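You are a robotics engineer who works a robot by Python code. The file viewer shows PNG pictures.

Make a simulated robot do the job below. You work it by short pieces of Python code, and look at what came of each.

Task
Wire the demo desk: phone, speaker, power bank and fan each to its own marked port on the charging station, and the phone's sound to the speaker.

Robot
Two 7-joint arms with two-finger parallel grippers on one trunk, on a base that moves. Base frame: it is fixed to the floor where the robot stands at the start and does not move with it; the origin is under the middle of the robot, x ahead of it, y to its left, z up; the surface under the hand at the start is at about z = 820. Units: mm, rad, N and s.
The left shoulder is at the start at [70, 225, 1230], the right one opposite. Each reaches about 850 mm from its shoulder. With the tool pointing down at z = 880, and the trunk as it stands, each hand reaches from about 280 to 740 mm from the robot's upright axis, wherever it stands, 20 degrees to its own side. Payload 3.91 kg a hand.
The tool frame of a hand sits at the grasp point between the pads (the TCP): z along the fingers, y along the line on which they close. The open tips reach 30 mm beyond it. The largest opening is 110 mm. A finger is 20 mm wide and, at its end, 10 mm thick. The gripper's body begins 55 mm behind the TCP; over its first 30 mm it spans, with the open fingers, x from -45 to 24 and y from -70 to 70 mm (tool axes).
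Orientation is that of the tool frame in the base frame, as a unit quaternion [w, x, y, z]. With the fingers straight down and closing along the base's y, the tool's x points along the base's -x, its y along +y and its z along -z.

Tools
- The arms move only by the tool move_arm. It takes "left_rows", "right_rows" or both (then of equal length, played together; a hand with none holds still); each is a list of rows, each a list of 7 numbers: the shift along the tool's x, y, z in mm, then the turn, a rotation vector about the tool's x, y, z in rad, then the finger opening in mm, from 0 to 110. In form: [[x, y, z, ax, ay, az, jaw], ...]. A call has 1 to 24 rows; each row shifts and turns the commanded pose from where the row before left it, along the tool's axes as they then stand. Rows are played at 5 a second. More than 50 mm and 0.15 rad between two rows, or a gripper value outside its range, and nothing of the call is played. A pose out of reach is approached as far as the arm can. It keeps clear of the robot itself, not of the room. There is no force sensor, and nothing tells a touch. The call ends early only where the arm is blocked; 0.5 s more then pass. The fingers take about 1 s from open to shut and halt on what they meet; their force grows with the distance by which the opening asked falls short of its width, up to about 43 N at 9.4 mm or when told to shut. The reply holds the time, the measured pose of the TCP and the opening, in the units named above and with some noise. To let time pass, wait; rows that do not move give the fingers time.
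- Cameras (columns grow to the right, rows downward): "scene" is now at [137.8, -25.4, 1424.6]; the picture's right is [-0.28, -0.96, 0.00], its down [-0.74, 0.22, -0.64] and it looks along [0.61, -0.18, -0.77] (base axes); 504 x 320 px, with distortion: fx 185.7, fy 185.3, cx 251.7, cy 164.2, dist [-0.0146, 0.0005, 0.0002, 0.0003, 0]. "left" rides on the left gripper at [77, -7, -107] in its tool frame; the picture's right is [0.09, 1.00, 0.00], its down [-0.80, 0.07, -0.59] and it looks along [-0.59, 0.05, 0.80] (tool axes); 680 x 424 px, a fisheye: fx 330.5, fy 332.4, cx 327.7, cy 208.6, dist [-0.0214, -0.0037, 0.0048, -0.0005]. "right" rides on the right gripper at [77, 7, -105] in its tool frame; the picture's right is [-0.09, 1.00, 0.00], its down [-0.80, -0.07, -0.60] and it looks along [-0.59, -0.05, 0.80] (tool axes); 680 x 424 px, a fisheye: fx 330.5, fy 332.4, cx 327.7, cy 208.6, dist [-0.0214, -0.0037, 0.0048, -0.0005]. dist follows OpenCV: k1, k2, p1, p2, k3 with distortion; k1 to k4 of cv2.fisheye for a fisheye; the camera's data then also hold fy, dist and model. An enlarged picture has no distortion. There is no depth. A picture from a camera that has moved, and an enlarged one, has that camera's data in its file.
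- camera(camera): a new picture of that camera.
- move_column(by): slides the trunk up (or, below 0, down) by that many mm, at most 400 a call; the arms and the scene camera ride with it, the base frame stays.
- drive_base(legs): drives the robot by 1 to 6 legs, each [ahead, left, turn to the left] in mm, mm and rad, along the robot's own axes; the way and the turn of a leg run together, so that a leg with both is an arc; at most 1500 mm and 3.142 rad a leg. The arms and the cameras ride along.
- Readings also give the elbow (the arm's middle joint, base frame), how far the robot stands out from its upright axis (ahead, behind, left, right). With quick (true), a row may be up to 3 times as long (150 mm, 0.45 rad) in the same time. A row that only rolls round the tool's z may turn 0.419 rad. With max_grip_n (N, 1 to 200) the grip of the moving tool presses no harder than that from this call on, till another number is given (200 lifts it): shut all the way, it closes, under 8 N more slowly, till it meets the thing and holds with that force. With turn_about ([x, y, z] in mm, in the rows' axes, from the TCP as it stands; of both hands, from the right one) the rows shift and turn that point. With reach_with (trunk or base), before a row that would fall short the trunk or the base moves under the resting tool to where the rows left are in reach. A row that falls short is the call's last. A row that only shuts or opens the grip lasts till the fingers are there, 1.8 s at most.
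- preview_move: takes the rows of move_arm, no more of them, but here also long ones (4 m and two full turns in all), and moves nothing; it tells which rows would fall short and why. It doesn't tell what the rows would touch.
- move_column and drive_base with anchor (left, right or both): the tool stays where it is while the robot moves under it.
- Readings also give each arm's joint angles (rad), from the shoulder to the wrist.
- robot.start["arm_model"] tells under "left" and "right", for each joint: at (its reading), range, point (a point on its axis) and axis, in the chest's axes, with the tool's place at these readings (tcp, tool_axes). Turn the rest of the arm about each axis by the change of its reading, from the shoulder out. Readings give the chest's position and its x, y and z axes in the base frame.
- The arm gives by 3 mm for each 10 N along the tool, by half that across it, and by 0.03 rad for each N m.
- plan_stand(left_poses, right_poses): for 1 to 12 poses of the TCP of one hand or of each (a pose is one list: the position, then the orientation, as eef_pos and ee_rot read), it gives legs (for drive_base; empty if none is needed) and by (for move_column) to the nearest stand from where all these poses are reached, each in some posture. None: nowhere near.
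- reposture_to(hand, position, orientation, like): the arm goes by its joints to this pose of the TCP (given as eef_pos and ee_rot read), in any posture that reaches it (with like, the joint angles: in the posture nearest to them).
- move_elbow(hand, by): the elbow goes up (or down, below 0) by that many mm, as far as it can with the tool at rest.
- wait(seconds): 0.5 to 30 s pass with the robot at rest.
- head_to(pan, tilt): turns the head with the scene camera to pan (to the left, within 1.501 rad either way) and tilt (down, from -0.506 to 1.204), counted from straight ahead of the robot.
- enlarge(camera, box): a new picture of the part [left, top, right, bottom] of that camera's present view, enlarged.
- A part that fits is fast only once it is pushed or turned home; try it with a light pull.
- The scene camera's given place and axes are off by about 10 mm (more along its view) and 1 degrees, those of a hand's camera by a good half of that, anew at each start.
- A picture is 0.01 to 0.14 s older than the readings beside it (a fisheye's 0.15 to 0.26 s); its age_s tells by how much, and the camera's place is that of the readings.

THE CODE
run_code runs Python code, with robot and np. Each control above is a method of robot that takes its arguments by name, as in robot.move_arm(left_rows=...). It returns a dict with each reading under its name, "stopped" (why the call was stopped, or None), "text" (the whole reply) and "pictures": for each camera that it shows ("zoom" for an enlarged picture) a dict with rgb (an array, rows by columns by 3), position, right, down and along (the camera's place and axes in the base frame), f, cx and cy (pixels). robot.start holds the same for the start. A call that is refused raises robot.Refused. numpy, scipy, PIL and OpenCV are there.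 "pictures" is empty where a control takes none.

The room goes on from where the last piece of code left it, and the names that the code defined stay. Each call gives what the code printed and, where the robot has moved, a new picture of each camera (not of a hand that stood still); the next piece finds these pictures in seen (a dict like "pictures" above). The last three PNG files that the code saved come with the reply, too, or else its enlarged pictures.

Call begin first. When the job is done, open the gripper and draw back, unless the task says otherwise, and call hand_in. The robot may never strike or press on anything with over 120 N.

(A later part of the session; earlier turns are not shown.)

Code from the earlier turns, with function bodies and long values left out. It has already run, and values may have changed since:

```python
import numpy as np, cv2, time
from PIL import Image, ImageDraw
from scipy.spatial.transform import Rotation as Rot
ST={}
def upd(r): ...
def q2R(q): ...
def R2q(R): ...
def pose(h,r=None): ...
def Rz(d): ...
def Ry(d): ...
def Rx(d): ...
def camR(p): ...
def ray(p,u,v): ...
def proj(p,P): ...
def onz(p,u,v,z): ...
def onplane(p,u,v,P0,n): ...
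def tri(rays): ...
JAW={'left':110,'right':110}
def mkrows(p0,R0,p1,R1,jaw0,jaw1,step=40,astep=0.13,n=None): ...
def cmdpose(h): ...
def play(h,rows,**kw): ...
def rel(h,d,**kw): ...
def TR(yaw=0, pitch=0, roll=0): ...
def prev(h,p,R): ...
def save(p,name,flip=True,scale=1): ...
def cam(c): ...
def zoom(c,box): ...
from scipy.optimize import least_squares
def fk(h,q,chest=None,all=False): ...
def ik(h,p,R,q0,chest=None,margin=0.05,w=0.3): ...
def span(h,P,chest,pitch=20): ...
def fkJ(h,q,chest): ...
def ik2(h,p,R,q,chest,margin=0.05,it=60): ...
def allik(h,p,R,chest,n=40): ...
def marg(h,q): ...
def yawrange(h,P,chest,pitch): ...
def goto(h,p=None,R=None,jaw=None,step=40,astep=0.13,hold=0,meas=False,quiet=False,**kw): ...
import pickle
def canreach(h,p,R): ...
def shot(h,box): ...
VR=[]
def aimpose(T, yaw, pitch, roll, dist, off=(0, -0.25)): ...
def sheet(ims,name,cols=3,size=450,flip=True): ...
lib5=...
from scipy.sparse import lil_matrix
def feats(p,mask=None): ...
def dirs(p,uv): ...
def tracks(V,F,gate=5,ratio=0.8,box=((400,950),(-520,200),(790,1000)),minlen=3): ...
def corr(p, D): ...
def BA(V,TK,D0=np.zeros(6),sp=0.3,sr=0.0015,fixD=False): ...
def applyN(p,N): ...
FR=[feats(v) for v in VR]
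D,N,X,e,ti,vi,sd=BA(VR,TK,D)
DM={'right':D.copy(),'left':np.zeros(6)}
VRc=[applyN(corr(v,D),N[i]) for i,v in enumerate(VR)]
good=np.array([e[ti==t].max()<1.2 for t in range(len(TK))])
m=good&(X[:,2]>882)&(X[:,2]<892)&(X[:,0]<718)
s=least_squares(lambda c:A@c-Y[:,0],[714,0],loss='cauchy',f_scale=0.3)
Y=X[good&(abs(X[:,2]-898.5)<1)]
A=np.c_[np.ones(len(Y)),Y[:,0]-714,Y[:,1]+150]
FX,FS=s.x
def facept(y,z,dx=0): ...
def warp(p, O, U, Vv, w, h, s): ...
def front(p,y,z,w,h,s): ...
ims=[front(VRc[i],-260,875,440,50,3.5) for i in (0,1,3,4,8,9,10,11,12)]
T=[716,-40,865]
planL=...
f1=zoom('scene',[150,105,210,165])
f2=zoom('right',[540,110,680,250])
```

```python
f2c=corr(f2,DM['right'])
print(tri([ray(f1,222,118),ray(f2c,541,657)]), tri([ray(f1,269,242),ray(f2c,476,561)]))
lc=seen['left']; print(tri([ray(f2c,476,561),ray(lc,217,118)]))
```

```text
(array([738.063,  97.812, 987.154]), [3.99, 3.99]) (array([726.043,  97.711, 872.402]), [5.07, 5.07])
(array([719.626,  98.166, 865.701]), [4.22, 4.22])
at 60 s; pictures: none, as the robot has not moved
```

```python
planL[5]=([716,0,865],0,30,12,280); planL[8]=([716,-80,865],-20,18,15,280)
VL=[]
for a in planL:
    p,R=aimpose(*a)
    if not canreach('left',p,R): print('skip',a); continue
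    goto('left',p,R,hold=4)
    VL.append(shot('left',[190,0,470,280]))
pickle.dump(VL,open('VL.pkl','wb'))
sheet(VL,'a.png',cols=4,size=380)
FL=[feats(v) for v in VL]
TKL=tracks(VL,FL); DL,NL,XL,eL,tiL,viL,sd=BA(VL,TKL)
TKL=tracks([corr(v,DL) for v in VL],FL,gate=0.8,ratio=0.85); print(len(TKL),sum(map(len,TKL)))
DL,NL,XL,eL,tiL,viL,sd=BA(VL,TKL,DL); print(DL[:3],np.degrees(DL[3:]),np.median(eL),sd); print(np.c_[NL[:,:3],NL[:,3:]*1000,np.bincount(viL)])
for v in VL:
    pp,RR=v['tcp']; print(RR.T@(v['position']-pp))
```

```text
left at [616.3  39.9 999.4] err [-1.091 -0.1    1.333] rot err [-0.14  0.04  0.09] w 110.1 t 62.7
left at [643.4  46.8 977.7] err [-0.662  0.617 -0.03 ] rot err [-0.21 -0.07  0.13] w 110.1 t 64.4
left at [657.9 -10.8 984.4] err [2.113 1.122 0.427] rot err [-0.24  0.36  0.19] w 110.1 t 65.7
left at [658.1  19.4 985.9] err [1.43  0.07  1.391] rot err [-0.06  0.29  0.16] w 110.1 t 67.1
left at [626.   16.3 965.9] err [-0.184  0.793  0.03 ] rot err [-0.03  0.37 -0.1 ] w 110.1 t 69.0
left at [614.7 -22.5 980.9] err [0.617 2.003 0.622] rot err [-0.09  0.13  0.35] w 110.1 t 71.0
left at [ 650.6  -38.2 1016.5] err [ 0.748  1.8   -0.339] rot err [0.   0.18 0.  ] w 110.1 t 73.9
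left at [ 664.8  -51.  1003.6] err [ 1.938  1.896 -0.087] rot err [-0.18  0.39  0.2 ] w 110.1 t 76.0
left at [633.5 -87.9 995.6] err [ 0.232 -0.425 -1.218] rot err [-0.24  0.15  0.21] w 110.1 t 81.1
left at [654.  -93.6 959. ] err [-1.154  1.27   0.597] rot err [0.01 0.26 0.23] w 110.1 t 83.1
left at [645.4 -38.9 947.9] err [-0.884  1.1    1.375] rot err [-0.25  0.45  0.04] w 110.1 t 85.0
left at [604.   31.2 958.6] err [-1.723  0.645 -0.12 ] rot err [-0.    0.22  0.02] w 110.1 t 86.5
left at [ 576.5  -39.1 1033. ] err [-4.134  0.9    1.038] rot err [-0.25  0.04  0.06] w 110.1 t 89.3
268 1331
[ -3.585   4.863 -10.105] [-0.285  0.938 -0.339] 0.26257308988085853 [0.411 0.573 0.587 0.296 0.306 0.284]
[[  0.614  -0.175  -0.545  -0.37   -0.206  -0.252  66.   ]
 [  0.38   -0.441   0.097  -0.218  -1.101  -0.377  71.   ]
 [ -0.472   0.886   0.431  -0.143   2.032   0.921 127.   ]
 [  0.206   0.025  -0.36    2.215   0.329  -0.448 102.   ]
 [ -0.024  -0.086  -0.021   1.28   -1.041   0.856 105.   ]
 [  0.127   0.071  -0.215   0.094   0.299   0.993  88.   ]
 [  0.38   -0.066  -0.246   0.406  -0.812   0.212 140.   ]
 [ -0.724   0.575   0.079   0.552   1.147   1.437 136.   ]
 [ -0.065  -0.194   0.276  -0.694  -0.331  -0.845 125.   ]
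 [ -0.044  -0.277   0.241  -1.529  -0.006  -0.839 121.   ]
 [  0.371  -0.387  -0.387  -1.188   1.028  -1.409  75.   ]
 [ -0.554   0.344   0.578   1.052  -2.033   0.712  42.   ]
 [ -0.178  -0.251   0.087   0.18    0.596  -1.04  133.   ]]
[  77.731   -6.477 -106.973]
[  78.004   -5.667 -106.95 ]
[  77.663   -6.843 -105.777]
[  79.141   -6.022 -105.806]
[  77.792   -6.5   -107.415]
[  78.394   -6.54  -107.07 ]
[  77.341   -7.    -106.909]
[  78.45    -6.594 -106.069]
[  78.991   -6.994 -106.519]
[  78.893   -6.04  -105.603]
[  78.679   -5.302 -107.208]
[  78.338   -6.88  -106.354]
[  77.504   -6.653 -106.743]
at 89 s; pictures: scene, left, a.png
```

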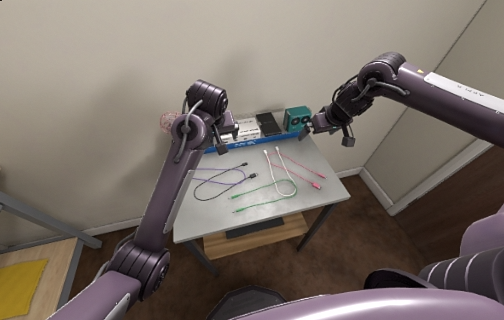

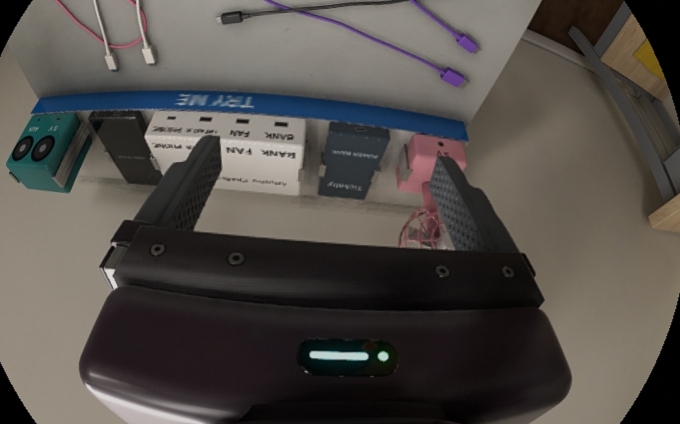

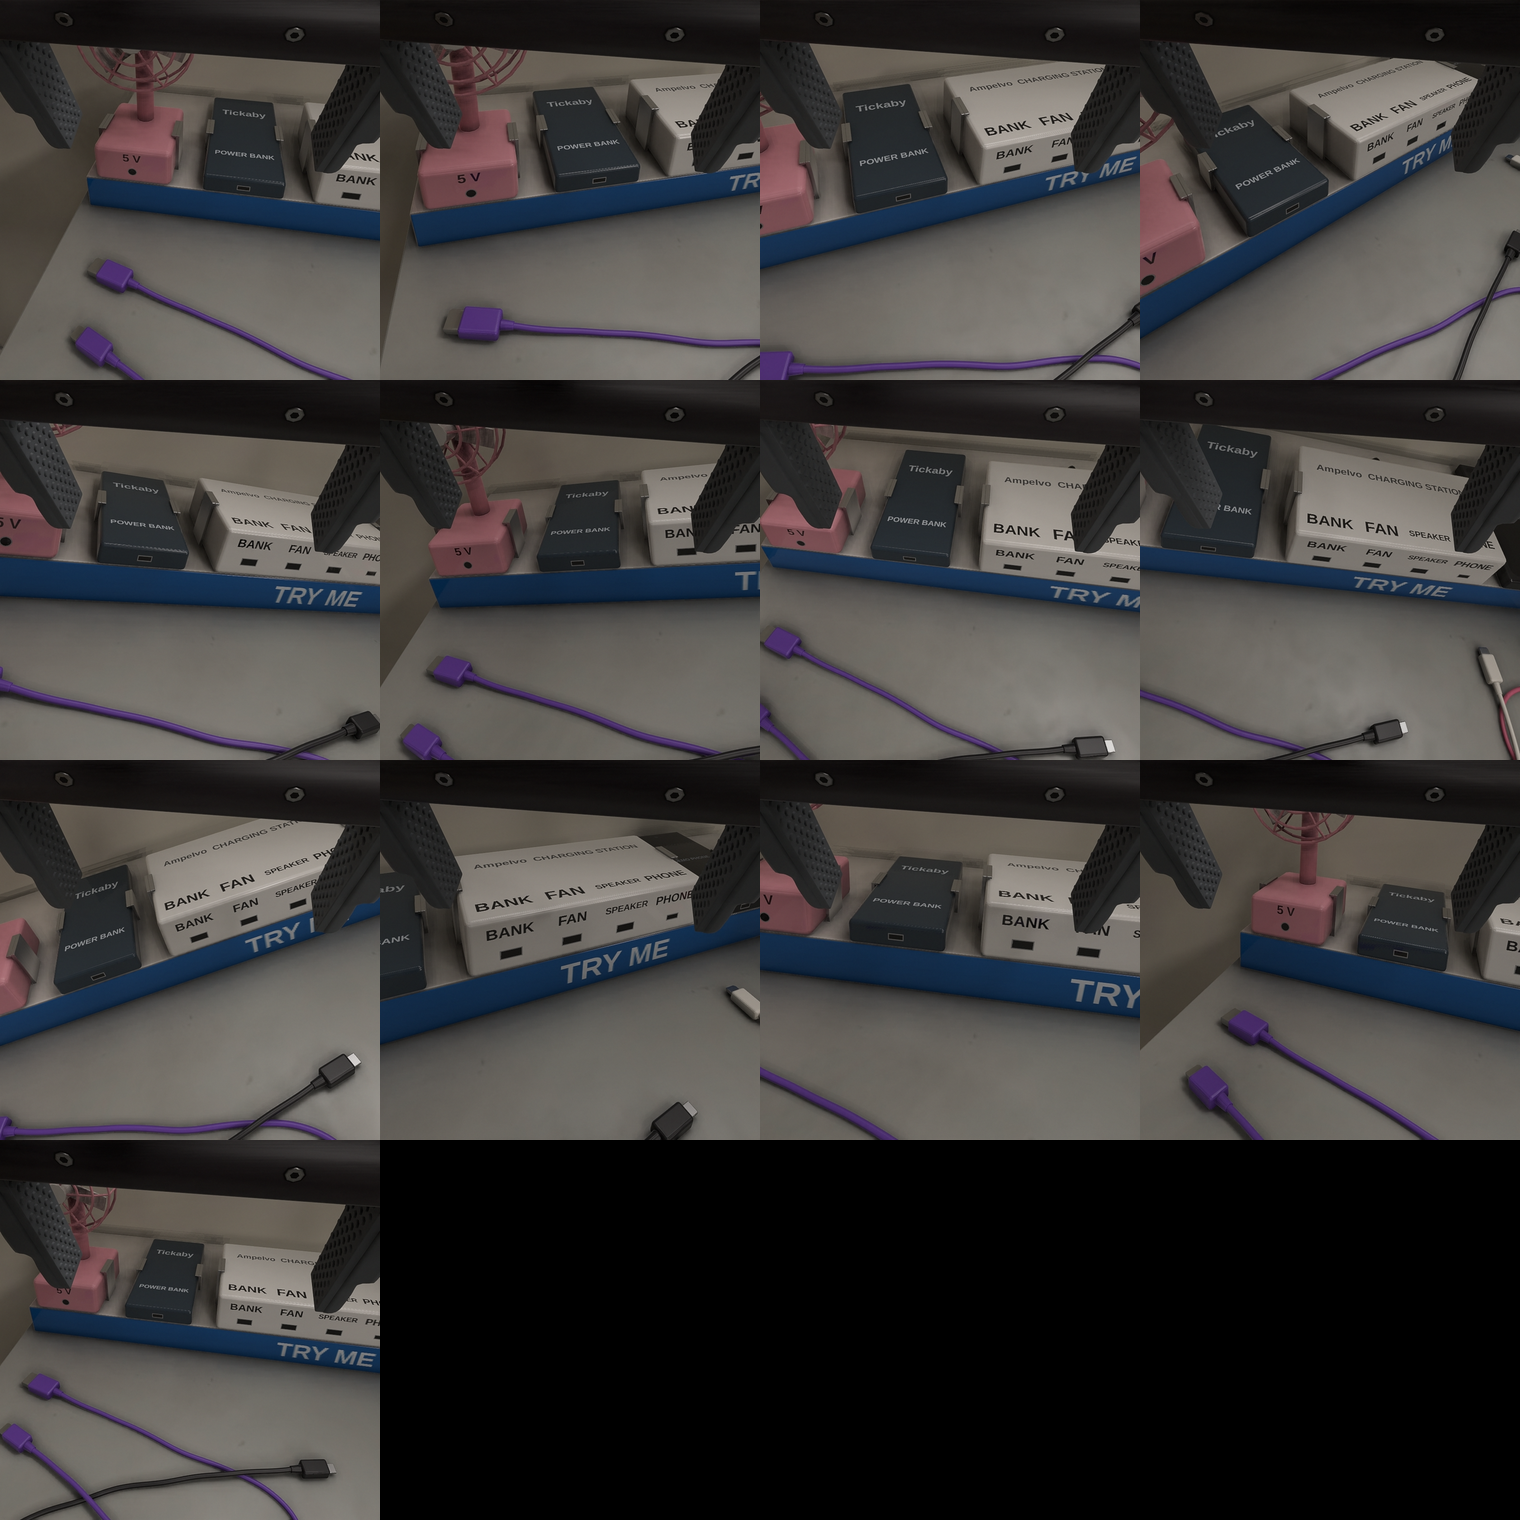

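```python
print(ST['left_joint angles'],ST['left_elbow'],ST['chest position'])
for v in VL: print(v['joints'])
DM['left']=DL.copy()
VLc=[applyN(corr(v,DL),NL[i]) for i,v in enumerate(VL)]
goodL=np.array([eL[tiL==t].max()<1.2 for t in range(len(TKL))])
m=goodL&(XL[:,2]>878)&(XL[:,2]<893)&(XL[:,0]<723)&(XL[:,1]<-50); Y=XL[m]; A=np.c_[np.ones(len(Y)),Y[:,1]+150]; s=least_squares(lambda c:A@c-Y[:,0],[714,0],loss='cauchy',f_scale=0.3); print(len(Y),s.x,np.median(abs(s.fun)))
Y=XL[goodL&(abs(XL[:,2]-898.5)<3)]; A=np.c_[np.ones(len(Y)),Y[:,0]-714,Y[:,1]+150]; print(len(Y),np.linalg.lstsq(A,Y[:,2],rcond=None)[0])
ims=[front(VRc[12],-60,875,440,50,3.5)]+[front(VLc[i],-60,875,440,50,3.5) for i in (0,1,3,4,5,8,9,10,11,12)]
Image.fromarray(np.vstack(ims)).save('a.png')
```

```text
[0.661, -0.168, -0.579, 1.573, -0.035, -1.848, 0.639] [263.0, 164.6, 1014.3] [5.6, -2.7, 1233.6]
[1.719, 0.284, -1.737, 1.377, -1.271, -0.227, 2.655]
[1.684, 0.349, -1.791, 1.314, -1.063, -0.11, 2.194]
[1.684, 0.089, -1.789, 0.977, -1.145, 0.052, 2.068]
[1.709, 0.284, -1.841, 1.155, -0.969, 0.157, 1.742]
[1.546, 0.501, -1.7, 1.511, -0.819, -0.227, 2.224]
[1.658, -0.044, -1.772, 1.124, -1.389, -0.394, 2.688]
[1.808, -0.271, -2.114, 0.595, -1.26, 0.466, 2.505]
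[1.745, -0.094, -1.969, 0.689, -1.068, 0.499, 2.372]
[1.189, -0.34, -0.522, 0.642, -1.265, -1.515, 1.445]
[1.023, -0.099, -0.682, 0.944, -1.056, -1.023, 1.23]
[0.862, 0.005, -0.742, 1.227, -0.841, -1.33, 1.555]
[0.679, 0.166, -0.686, 1.585, -0.843, -1.525, 1.665]
[0.661, -0.168, -0.579, 1.573, -0.035, -1.848, 0.639]
33 [714.355   0.021] 0.15890657516865758
49 [896.054  -0.      0.003]
at 89 s; pictures: a.png
```

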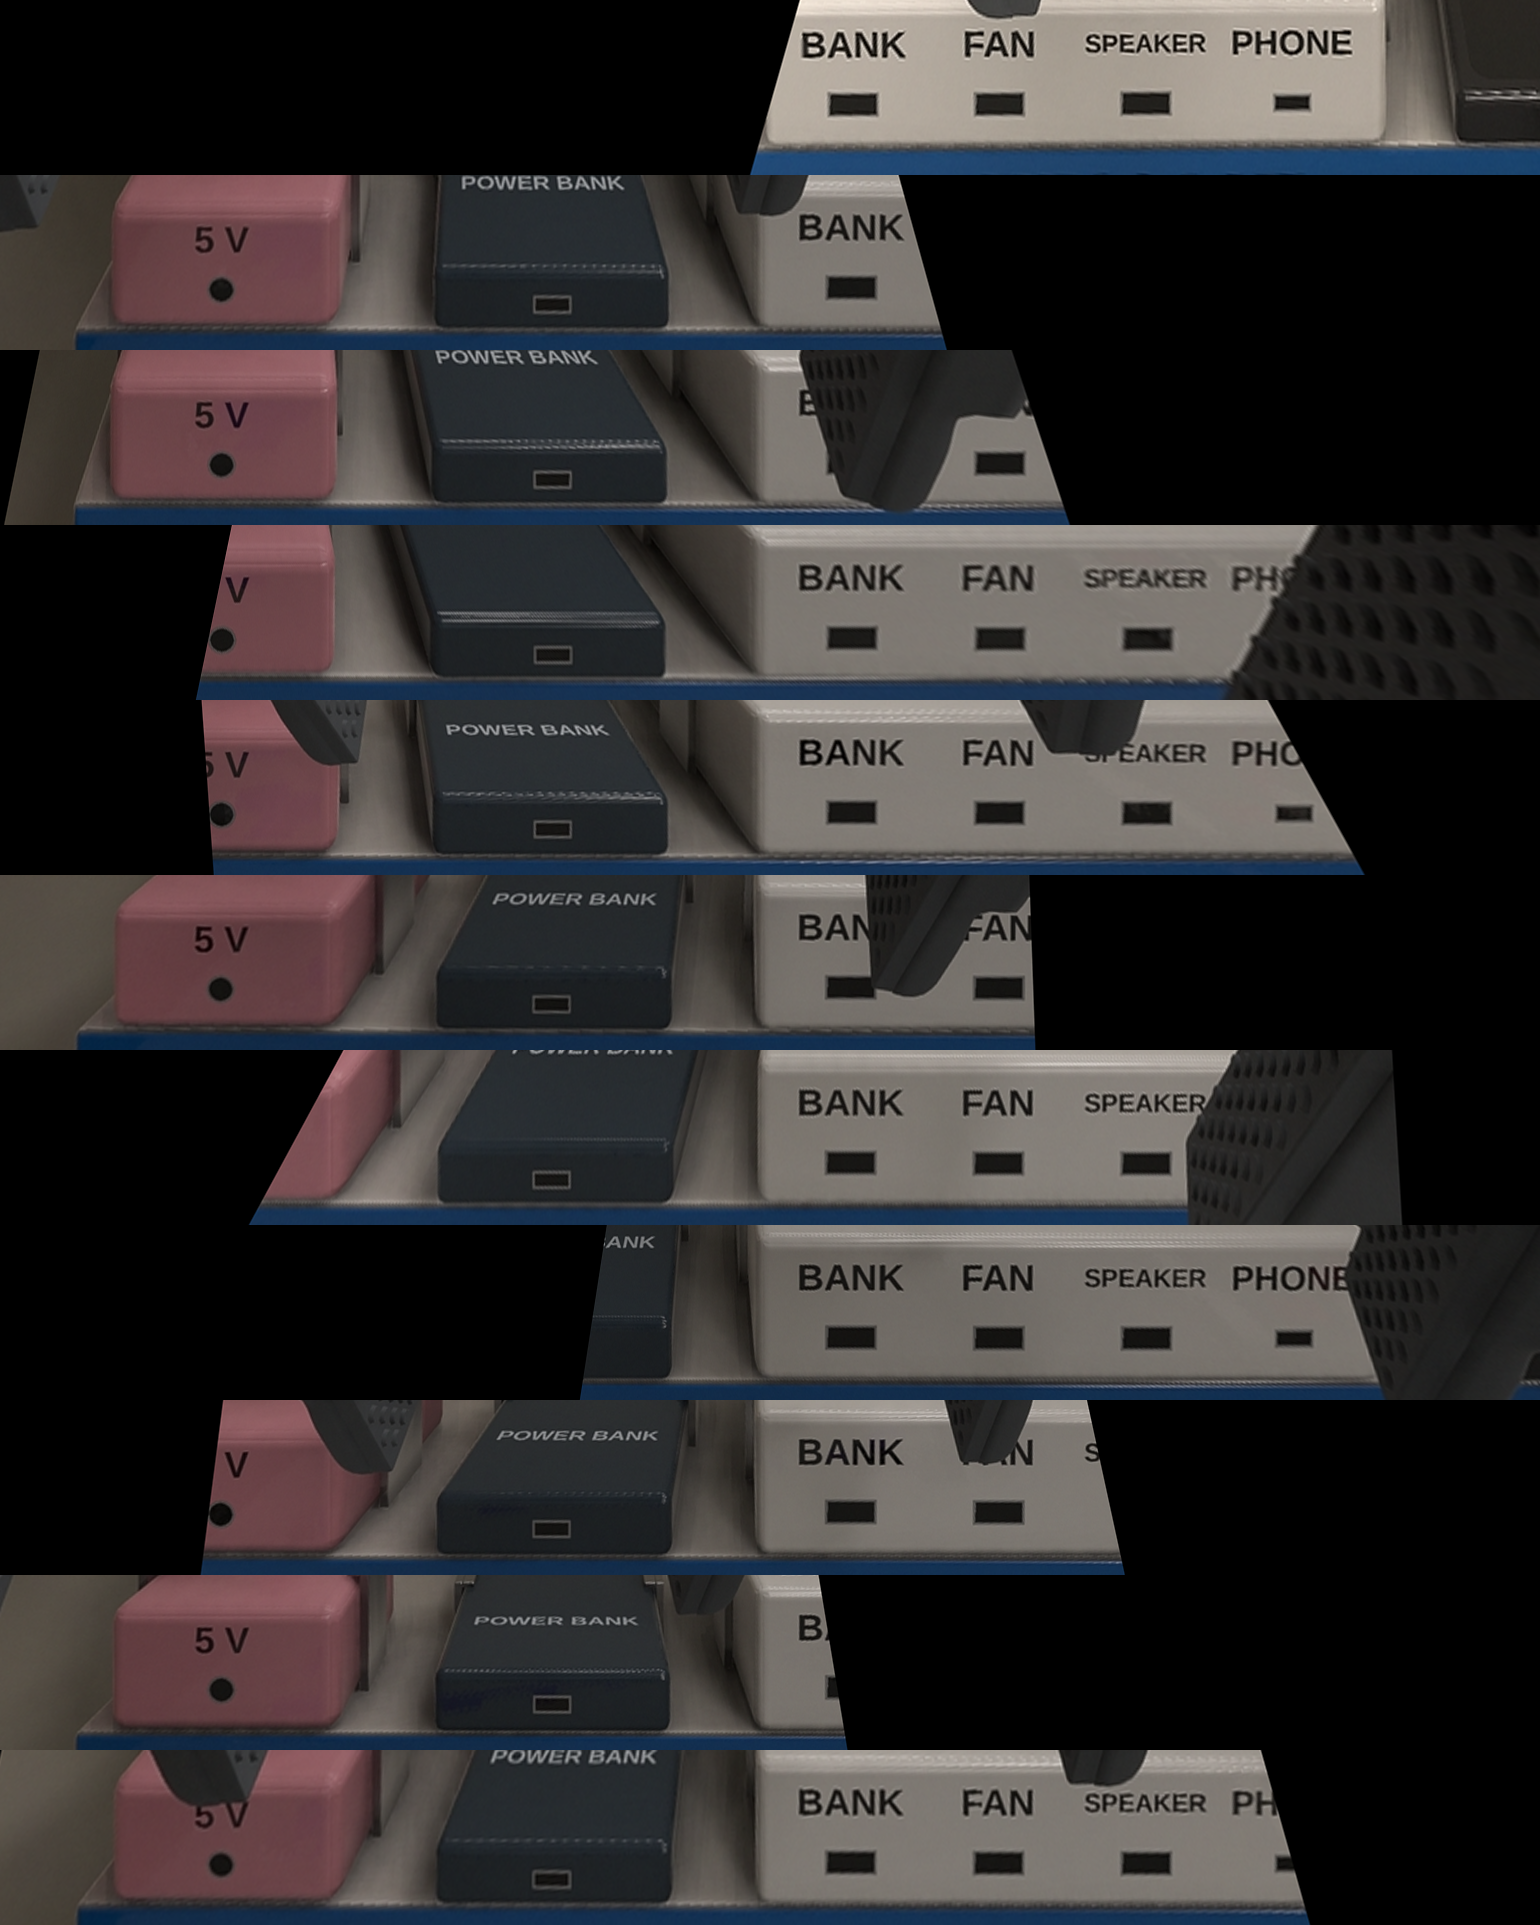

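```python
src=lib5[lib5.index('def BA('):lib5.index('def applyN')]
def BA2(V,TK,D0,sp=0.45,sr=0.0015,sD=8):
    from scipy.optimize._numdiff import approx_derivative, group_columns
    import scipy.sparse as sps, scipy.sparse.linalg as spl
    nv=len(V); obs=np.array([(t,a[0],a[1],a[2]) for t,g in enumerate(TK) for a in g]); ti=obs[:,0].astype(int); vi=obs[:,1].astype(int)
    ci=np.array([0 if v['cam']=='right' else 1 for v in V]); D0=np.array([D0['right'],D0['left']])
    Vc=[corr(v,D0[c]) for v,c in zip(V,ci)]
    X0=np.array([tri([ray(Vc[a[0]],a[1],a[2]) for a in g])[0] for g in TK])
    Rs=np.array([camR(v) for v in V]); Cs=np.array([v['position'] for v in V]); f=np.array([v['f'] for v in V]); cc=np.array([[v['cx'],v['cy']] for v in V])
    d0=(D0*np.r_[1,1,1,200,200,200]).ravel()
    def res(x):
        D=x[:12].reshape(2,6)[ci]; N=x[12:12+6*nv].reshape(nv,6); X=x[12+6*nv:].reshape(-1,3)
        C=Cs+np.einsum('nij,nj->ni',Rs,D[:,:3])+N[:,:3]; R=Rot.from_rotvec(N[:,3:]/200).as_matrix()@Rs@Rot.from_rotvec(D[:,3:]/200).as_matrix()
        c=np.einsum('nji,nj->ni',R[vi],X[ti]-C[vi]); uv=c[:,:2]/c[:,2:]*f[vi,None]+cc[vi]
        e=(uv-obs[:,2:])/0.5; n=np.linalg.norm(e,axis=1,keepdims=True)+1e-9
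        e=e/n*np.sqrt(np.log1p(n**2/2)*2)
        return np.r_[e.ravel(),(N/np.r_[[sp]*3,[sr*200]*3]).ravel(),(x[:12]-d0)/sD]
    x=np.r_[d0,np.zeros(6*nv),X0.ravel()]
    S=lil_matrix((2*len(obs)+6*nv+12,len(x)),dtype=int)
    for k in range(len(obs)):
        S[2*k:2*k+2,:12]=1; S[2*k:2*k+2,12+6*vi[k]:18+6*vi[k]]=1; b=12+6*nv+3*ti[k]; S[2*k:2*k+2,b:b+3]=1
    for k in range(6*nv): S[2*len(obs)+k,12+k]=1
    for k in range(12): S[2*len(obs)+6*nv+k,k]=1
    S=S.tocsr(); gr=group_columns(S); lam=1e-3; r=res(x)
    for it in range(60):
        J=approx_derivative(res,x,method='2-point',abs_step=1e-4,sparsity=(S,gr)); H=(J.T@J).tocsc(); g=J.T@r
        while True:
            dx=-spl.spsolve(H+lam*sps.identity(len(x),format='csc'),g); r2=res(x+dx)
            if r2@r2<r@r or lam>1e6: break
            lam*=5
        done=r@r-r2@r2<1e-2; x=x+dx; r=r2; lam/=4
        if done: break
    e=np.linalg.norm(r[:2*len(obs)].reshape(-1,2),axis=1); e=np.sqrt(2*np.expm1(e**2/2))*0.5
    D=x[:12].reshape(2,6)/np.r_[1,1,1,200,200,200]; N=x[12:12+6*nv].reshape(nv,6).copy(); N[:,3:]/=200
    return {'right':D[0],'left':D[1]},N,x[12+6*nv:].reshape(-1,3),e,ti,vi
VA=VR+VL; FA=FR+FL
VAc=VRc+[dict(v,position=v['position']+[0,0,2.5]) for v in VLc]
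TKA=tracks(VAc,FA,gate=0.5,ratio=0.82); print(len(TKA),sum(map(len,TKA)),sum(1 for g in TKA if len({a[0]<13 for a in g})==2))
DMj,NA,XA,eA,tiA,viA=BA2(VA,TKA,DM)
for h in DMj: print(h,DMj[h][:3],np.degrees(DMj[h][3:]))
print(np.median(eA),NA.std(0),NA[:13].mean(0),NA[13:].mean(0))
FP={'left':[],'right':[]}
for w in (110,70,30):
    upd(robot.move_arm(left_rows=[[0,0,0,0,0,0,w]]*3,right_rows=[[0,0,0,0,0,0,w]]*3)); JAW.update(left=w,right=w)
    for h in FP:
        z=shot(h,[190,70,470,350]); z['w']=ST[h+'_width']; FP[h].append(z); print(z['w'])
sheet(FP['right']+FP['left'],'a.png',cols=3,size=680,flip=False)
```

```text
445 2290 95
right [  4.159  -0.091 -15.563] [-0.26   0.169 -0.137]
left [-3.568  5.434 -9.836] [-0.325  0.923 -0.515]
0.2909753473538863 [0.491 0.551 0.459 0.001 0.001 0.001] [-0.012  0.018 -0.018 -0.     0.    -0.   ] [ 0.019 -0.009  0.023  0.    -0.     0.   ]
110.1
109.8
70.0
69.8
29.7
29.9
at 93 s; pictures: scene, right, left
```

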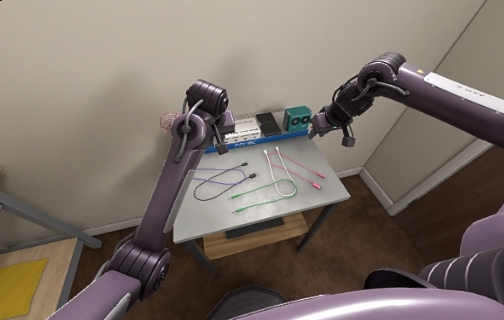

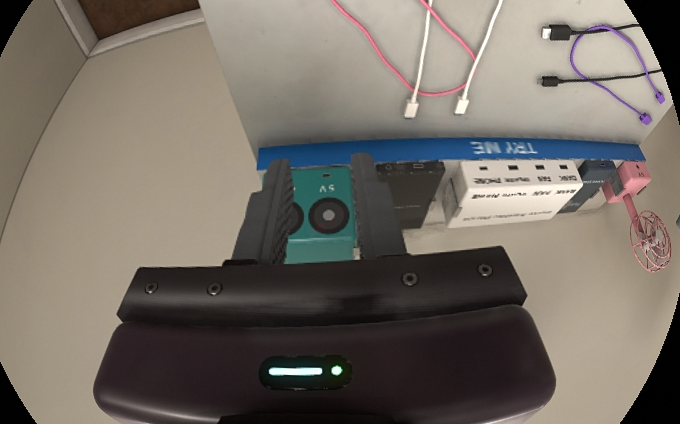

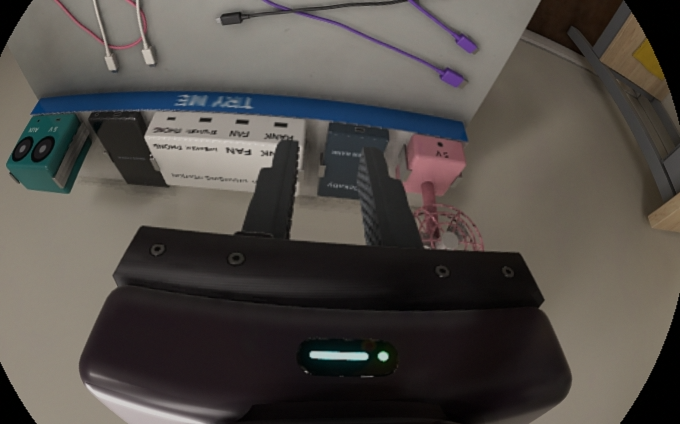

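```python
DM=DMj
MOUNT={}
for h,V in (('right',VR),('left',VL)):
    t=np.mean([v['tcp'][1].T@(v['position']-v['tcp'][0]) for v in V],0)
    Rm=Rot.from_matrix([v['tcp'][1].T@camR(v) for v in V]).mean().as_matrix()
    MOUNT[h]=(t+Rm@DM[h][:3],Rm@Rot.from_rotvec(DM[h][3:]).as_matrix()); print(h,t,MOUNT[h][0])
def intool(p,h=None):
    h=h or p['cam']; q=dict(p); q['position']=MOUNT[h][0]; q['right'],q['down'],q['along']=MOUNT[h][1].T; return q
def crop(p,box,s,lines=(),gam=1,flip=False,pts=()):
    x0,y0,x1,y1=[int(b) for b in box]
    im=Image.fromarray((255*(p['rgb']/255.)**gam).astype(np.uint8)).crop((x0,y0,x1,y1)).resize((int((x1-x0)*s),int((y1-y0)*s)),Image.BICUBIC); d=ImageDraw.Draw(im)
    for L in lines:
        col=(255,255,0)
        if isinstance(L,tuple): L,col=L
        uv=(proj(p,L)+0.5-[x0,y0])*s; d.line([tuple(a) for a in uv],fill=col,width=1)
    for P in pts:
        u,v=(proj(p,P)+0.5-[x0,y0])*s; d.ellipse([u-2,v-2,u+2,v+2],outline=(255,0,0))
    return np.array(im.rotate(180) if flip else im)
rows=[]
for h in ('right','left'):
    p=intool(FP[h][0]); w=p['w']/2; ims=[]
    for sg in (-1,1):
        L=np.array([[10,sg*w,-10],[10,sg*w,30],[-10,sg*w,30],[-10,sg*w,-10]])
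        c=proj(p,[0,sg*w,22]); ims.append(crop(p,[c[0]-90,c[1]-80,c[0]+90,c[1]+80],4,[L],gam=0.6))
    rows.append(np.hstack(ims))
Image.fromarray(np.vstack(rows)).save('f1.png')
```

```text
right [  76.929    5.592 -105.768] [  85.853   10.551 -118.229]
left [  78.225   -6.424 -106.569] [  79.393  -10.11  -117.707]
at 93 s; pictures: f1.png
```

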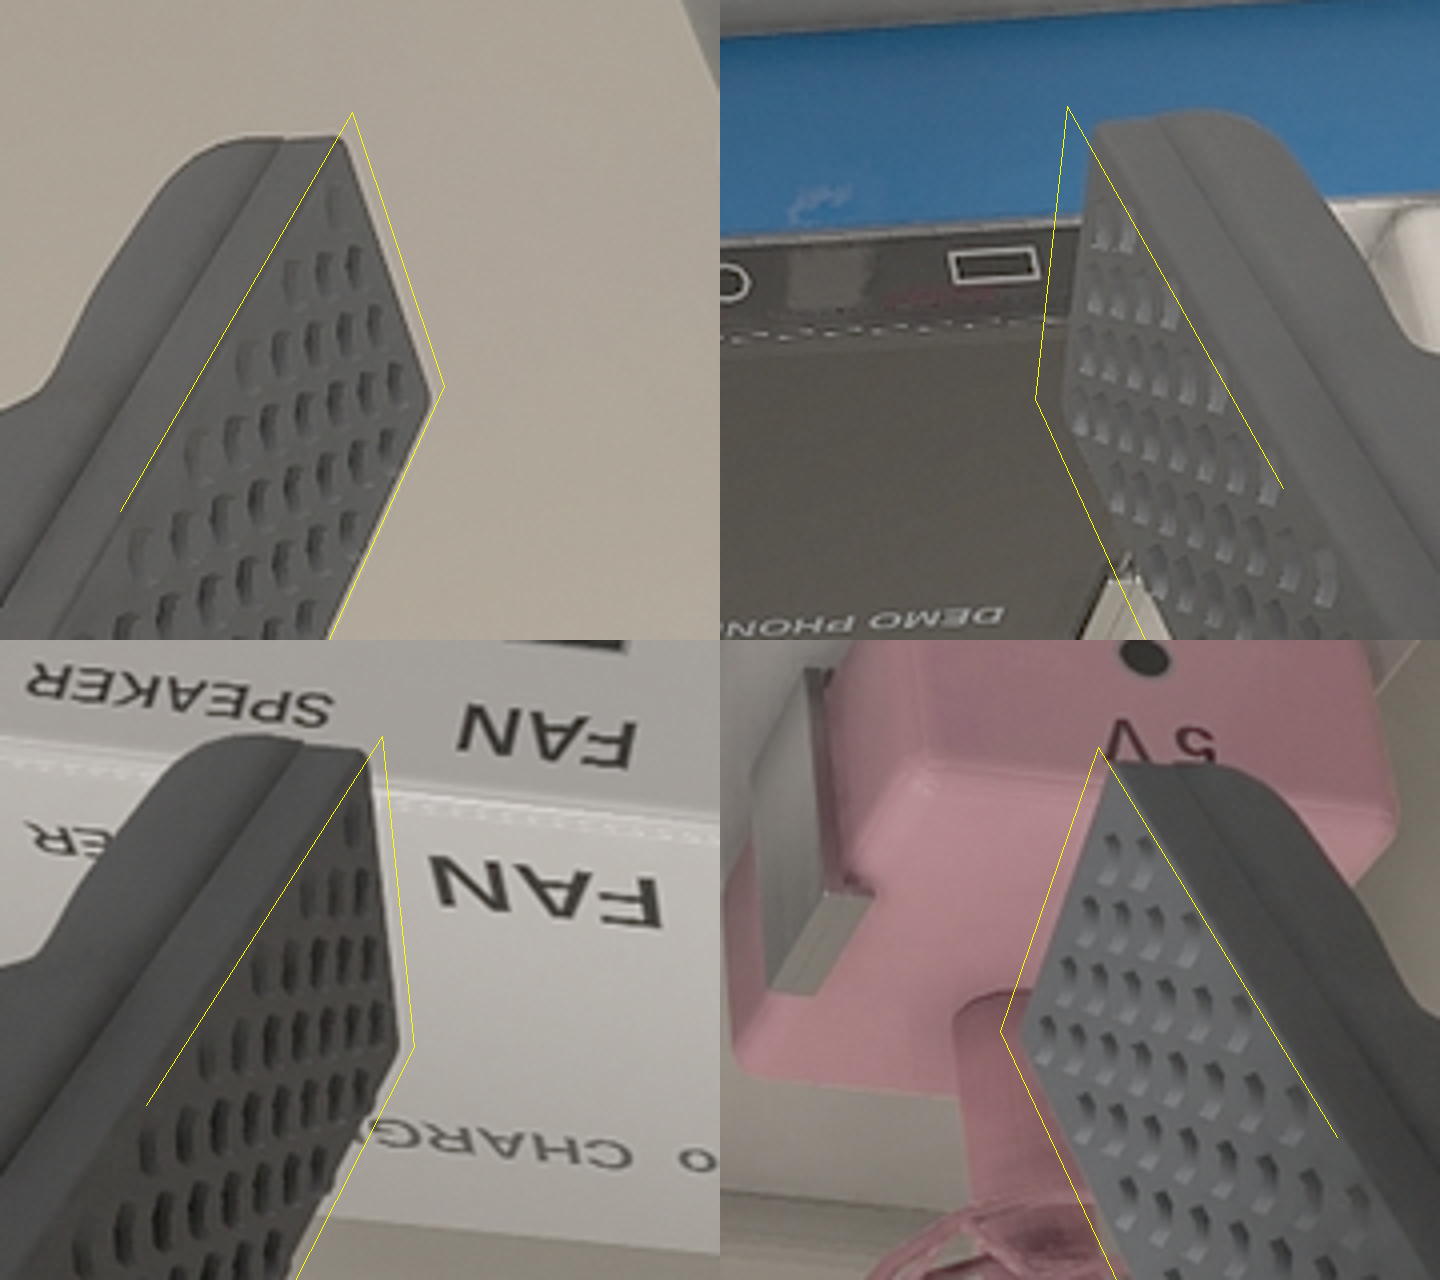

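```python
VAc=[applyN(corr(v,DM[v['cam']]),NA[i]) for i,v in enumerate(VA)]
gA=np.array([eA[tiA==t].max()<1.2 for t in range(len(TKA))])
def fitp(m):
    Y=XA[m&gA]; A=np.c_[np.ones(len(Y)),Y[:,1]+150]; s=least_squares(lambda c:A@c-Y[:,0],[714,0],loss='cauchy',f_scale=0.3); print(len(Y),s.x,np.median(abs(s.fun))); return s.x
FX,FS=fitp((XA[:,2]>868)&(XA[:,2]<892)&(XA[:,0]<721))
RX,_=fitp((XA[:,2]>830)&(XA[:,2]<850)&(XA[:,0]>705))
Y=XA[gA&(abs(XA[:,2]-897.5)<2.5)&(XA[:,0]>722)]; A=np.c_[np.ones(len(Y)),Y[:,0]-714,Y[:,1]+150]; print(len(Y),np.linalg.lstsq(A,Y[:,2],rcond=None)[0]); ZS=np.median(Y[:,2])
Y=XA[gA&(XA[:,0]>725)&(XA[:,1]>-40)&(XA[:,1]<40)]; print(len(Y),np.median(Y[:,2])); ZB=np.median(Y[:,2])
Y=XA[gA&(XA[:,0]>725)&(XA[:,1]<-255)&(XA[:,1]>-335)]; print(Y)
print(XA[gA&(XA[:,2]<835)&(XA[:,0]<700)])
def handmask(p,wj=110):
    # True where the picture shows the room, not the hand itself
    q=intool(p); m=np.full(p['rgb'].shape[:2],255,np.uint8); w=wj/2
    for sg in (-1,1):
        for P in ([[x,sg*y,z] for x in(-11.5,11.5) for y in (w-1.5,w+12) for z in (-60,31)],[[x,sg*y,z] for x in(-11.5,11.5) for y in (w-1.5,w+20) for z in (-60,5)]):
            cv2.fillConvexPoly(m,cv2.convexHull(proj(q,P).astype(np.int32)),0)
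    P=[[x,y,z] for x in(-45,24) for y in (-72,72) for z in (-85,-53)]
    cv2.fillConvexPoly(m,cv2.convexHull(proj(q,P).astype(np.int32)),0)
    return m
def ortho(O,U,Vv,w,h,s,views):
    G=[];M=[]
    for p in views:
        g=warp(p,O,U,Vv,w,h,s).astype(float); m=warp(dict(p,rgb=handmask(p)),O,U,Vv,w,h,s)>250
        m=cv2.erode(m.astype(np.uint8),np.ones((5,5)))>0
        if p['cam']=='left': g=g*1.35
        g[~m]=np.nan; G.append(g)
    return np.nan_to_num(np.nanmedian(G,0)).clip(0,255).astype(np.uint8)
import warnings; warnings.simplefilter('ignore')
UF=np.array([-FS,-1,0])/np.hypot(FS,1); NF=np.array([1,-FS,0])/np.hypot(FS,1)
OF=ortho(facept(-170,890),UF,[0,0,-1],620,120,5,VAc)
Image.fromarray(np.vstack([OF[:,:1600],OF[:,1500:]])).save('f2.png')
```

```text
68 [714.294   0.022] 0.16468268038988754
22 [715.505   0.024] 0.1321673999336781
96 [897.664  -0.002  -0.001]
47 873.6350217486626
[[ 790.525 -295.683  871.356]
 [ 791.07  -276.605  871.249]]
[[ 681.556 -213.413  820.767]
 [ 647.492 -297.741  828.226]
 [ 643.916 -238.526  828.789]
 [ 647.754 -293.473  829.568]
 [ 618.116 -152.356  824.774]
 [ 668.678 -241.138  826.73 ]
 [ 680.302 -225.78   820.776]
 [ 611.921 -149.169  825.198]
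 [ 628.355 -296.605  823.306]
 [ 644.002 -244.287  824.217]
 [ 633.785 -295.225  824.449]
 [ 641.007 -242.999  824.432]
 [ 611.555 -145.686  826.385]
 [ 642.098 -242.79   825.143]
 [ 672.73  -298.461  826.537]
 [ 667.174 -240.259  827.474]
 [ 611.82  -151.408  822.522]
 [ 685.257  -56.54   820.334]
 [ 646.951   85.878  827.695]
 [ 628.092  -84.671  820.324]
 [ 601.478   84.571  826.017]
 [ 600.409   85.854  828.402]
 [ 651.011   79.982  824.79 ]
 [ 652.317  109.042  822.018]
 [ 648.574   74.039  824.952]
 [ 658.683   82.688  828.524]
 [ 611.021 -126.579  827.751]
 [ 610.388 -125.883  826.426]
 [ 611.222 -119.42   826.621]
 [ 609.    -146.749  827.917]
 [ 609.288 -118.502  826.256]
 [ 609.211 -131.617  826.056]]
at 93 s; pictures: f2.png
```

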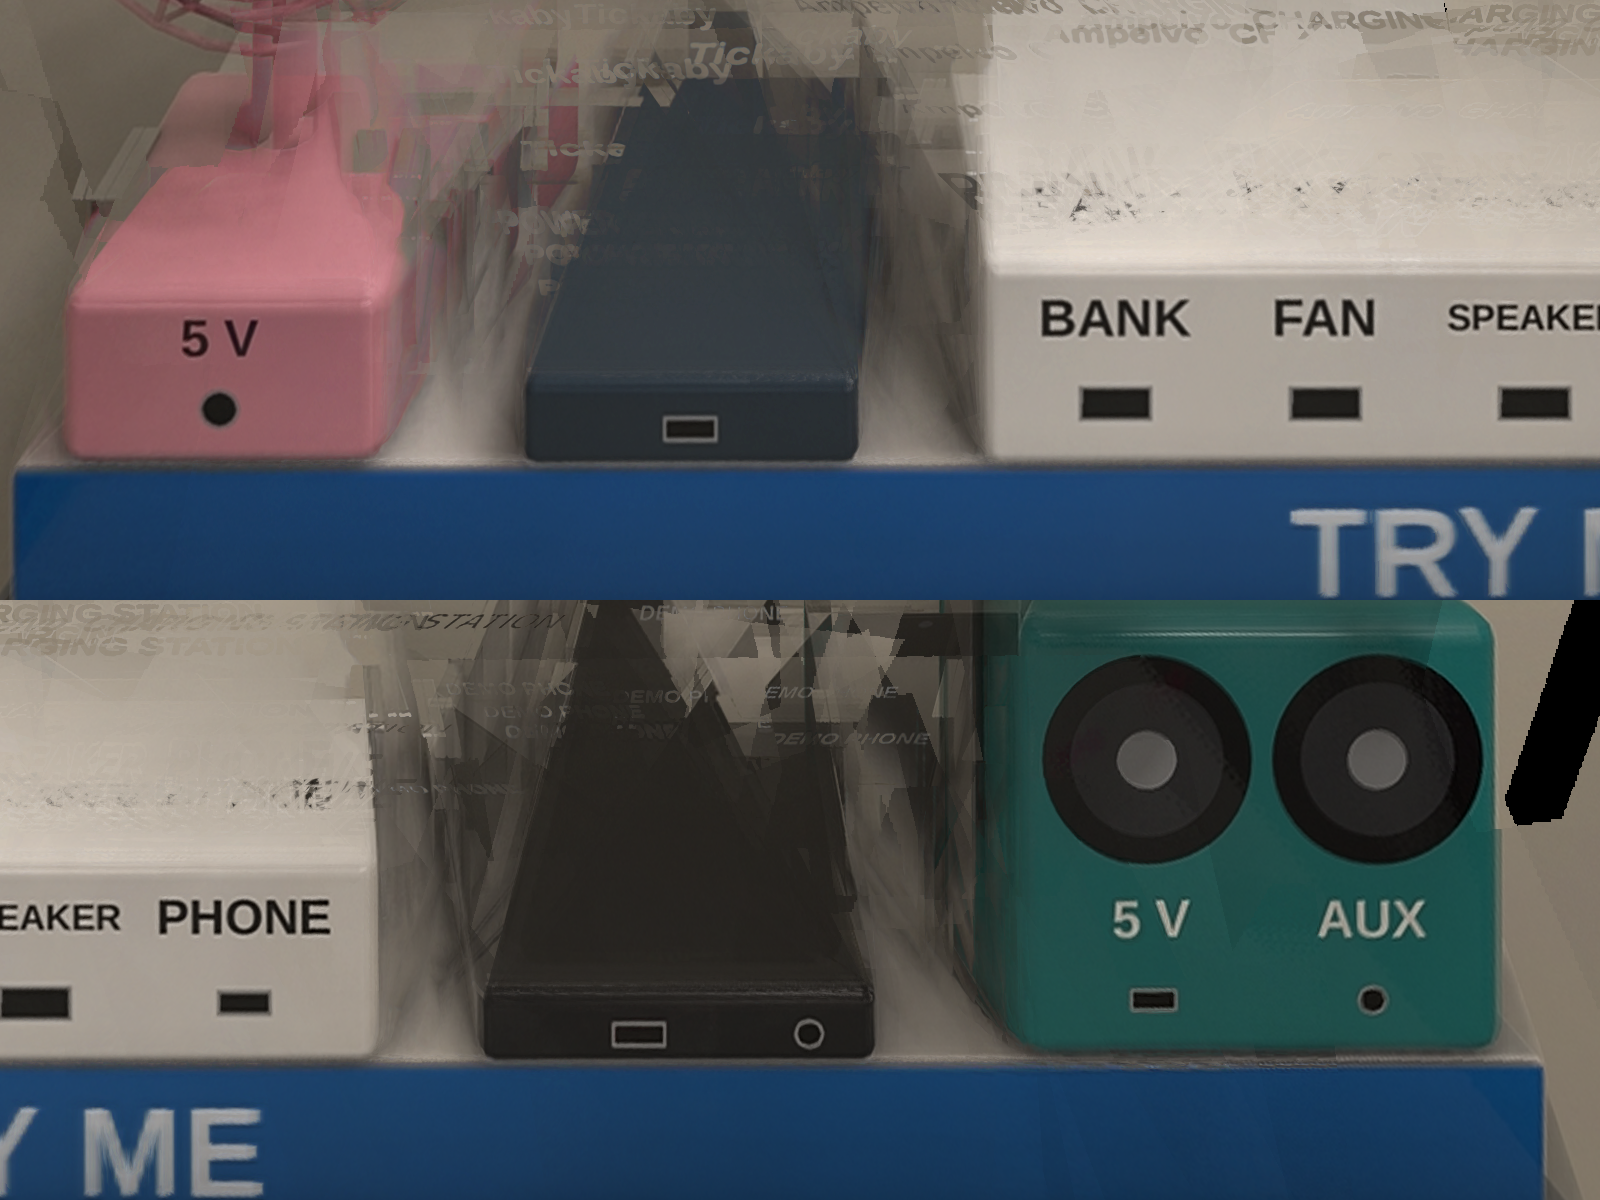

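```python
ZT=820.5
def subpeak(c):
    j,i=np.unravel_index(np.argmax(c),c.shape)
    if not(0<i<c.shape[1]-1 and 0<j<c.shape[0]-1): return None
    dx=0.5*(c[j,i-1]-c[j,i+1])/(c[j,i-1]-2*c[j,i]+c[j,i+1]-1e-12); dy=0.5*(c[j-1,i]-c[j+1,i])/(c[j-1,i]-2*c[j,i]+c[j+1,i]-1e-12)
    return i+dx-(c.shape[1]-1)/2,j+dy-(c.shape[0]-1)/2,c[j,i]
gray=lambda a:cv2.cvtColor(a,cv2.COLOR_RGB2GRAY).astype(np.float32)
PORT={}; DN=np.array([0,0,-1.])
ims=[]
for n,(y,z,w,h) in dict(fan=(96.1,868.1,10,10),bank=(1.9,864.2,14,8),sBANK=(-83.2,869.3,18,10),sFAN=(-125.2,869.3,18,10),sSPK=(-167.1,869.3,18,10),sPHONE=(-208.9,869.4,14,8),phone=(-287.8,863.1,14,7.5),jack=(-321.9,863.3,9,7.5),spk=(-390.7,869.9,13,8),aux=(-434.7,869.9,9,9)).items():
    o=ortho(facept(y,z),UF,DN,24,16,16,VAc); g=gray(o); H,W=g.shape
    t=g[int(H/2-h*8):int(H/2+h*8),int(W/2-w*8):int(W/2+w*8)][::-1,::-1].copy()
    dx,dy,c=subpeak(cv2.matchTemplate(g,t,cv2.TM_CCOEFF_NORMED))
    PORT[n]=facept(y-dx/32,z-dy/32); print(n,PORT[n],c); ims.append(ortho(PORT[n],UF,DN,20,12,16,VAc))
Image.fromarray(np.vstack([np.hstack(ims[:5]),np.hstack(ims[5:])])).save('f1.png')
tops=[ortho([765,-146,ZS],[0,-1,0],[-1,0,0],200,100,4,VAc),ortho([775,2,ZB],[0,-1,0],[-1,0,0],80,100,4,VAc),ortho([775,-296,871.3],[0,-1,0],[-1,0,0],80,100,4,VAc)]
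Image.fromarray(np.hstack(tops)).save('f2.png')
```

```text
fan [719.791  96.083 868.118] 0.9965279
bank [717.687   1.889 864.173] 0.99382436
sBANK [715.787 -83.164 869.265] 0.99828017
sFAN [ 714.849 -125.149  869.241] 0.99725044
sSPK [ 713.914 -167.004  869.315] 0.9973624
sPHONE [ 712.979 -208.87   869.376] 0.9983584
phone [ 711.217 -287.782  863.064] 0.99086773
jack [ 710.456 -321.815  863.206] 0.98749495
spk [ 708.918 -390.697  869.958] 0.9748194
aux [ 707.939 -434.495  869.981] 0.9711627
at 93 s; pictures: f1.png, f2.png
```

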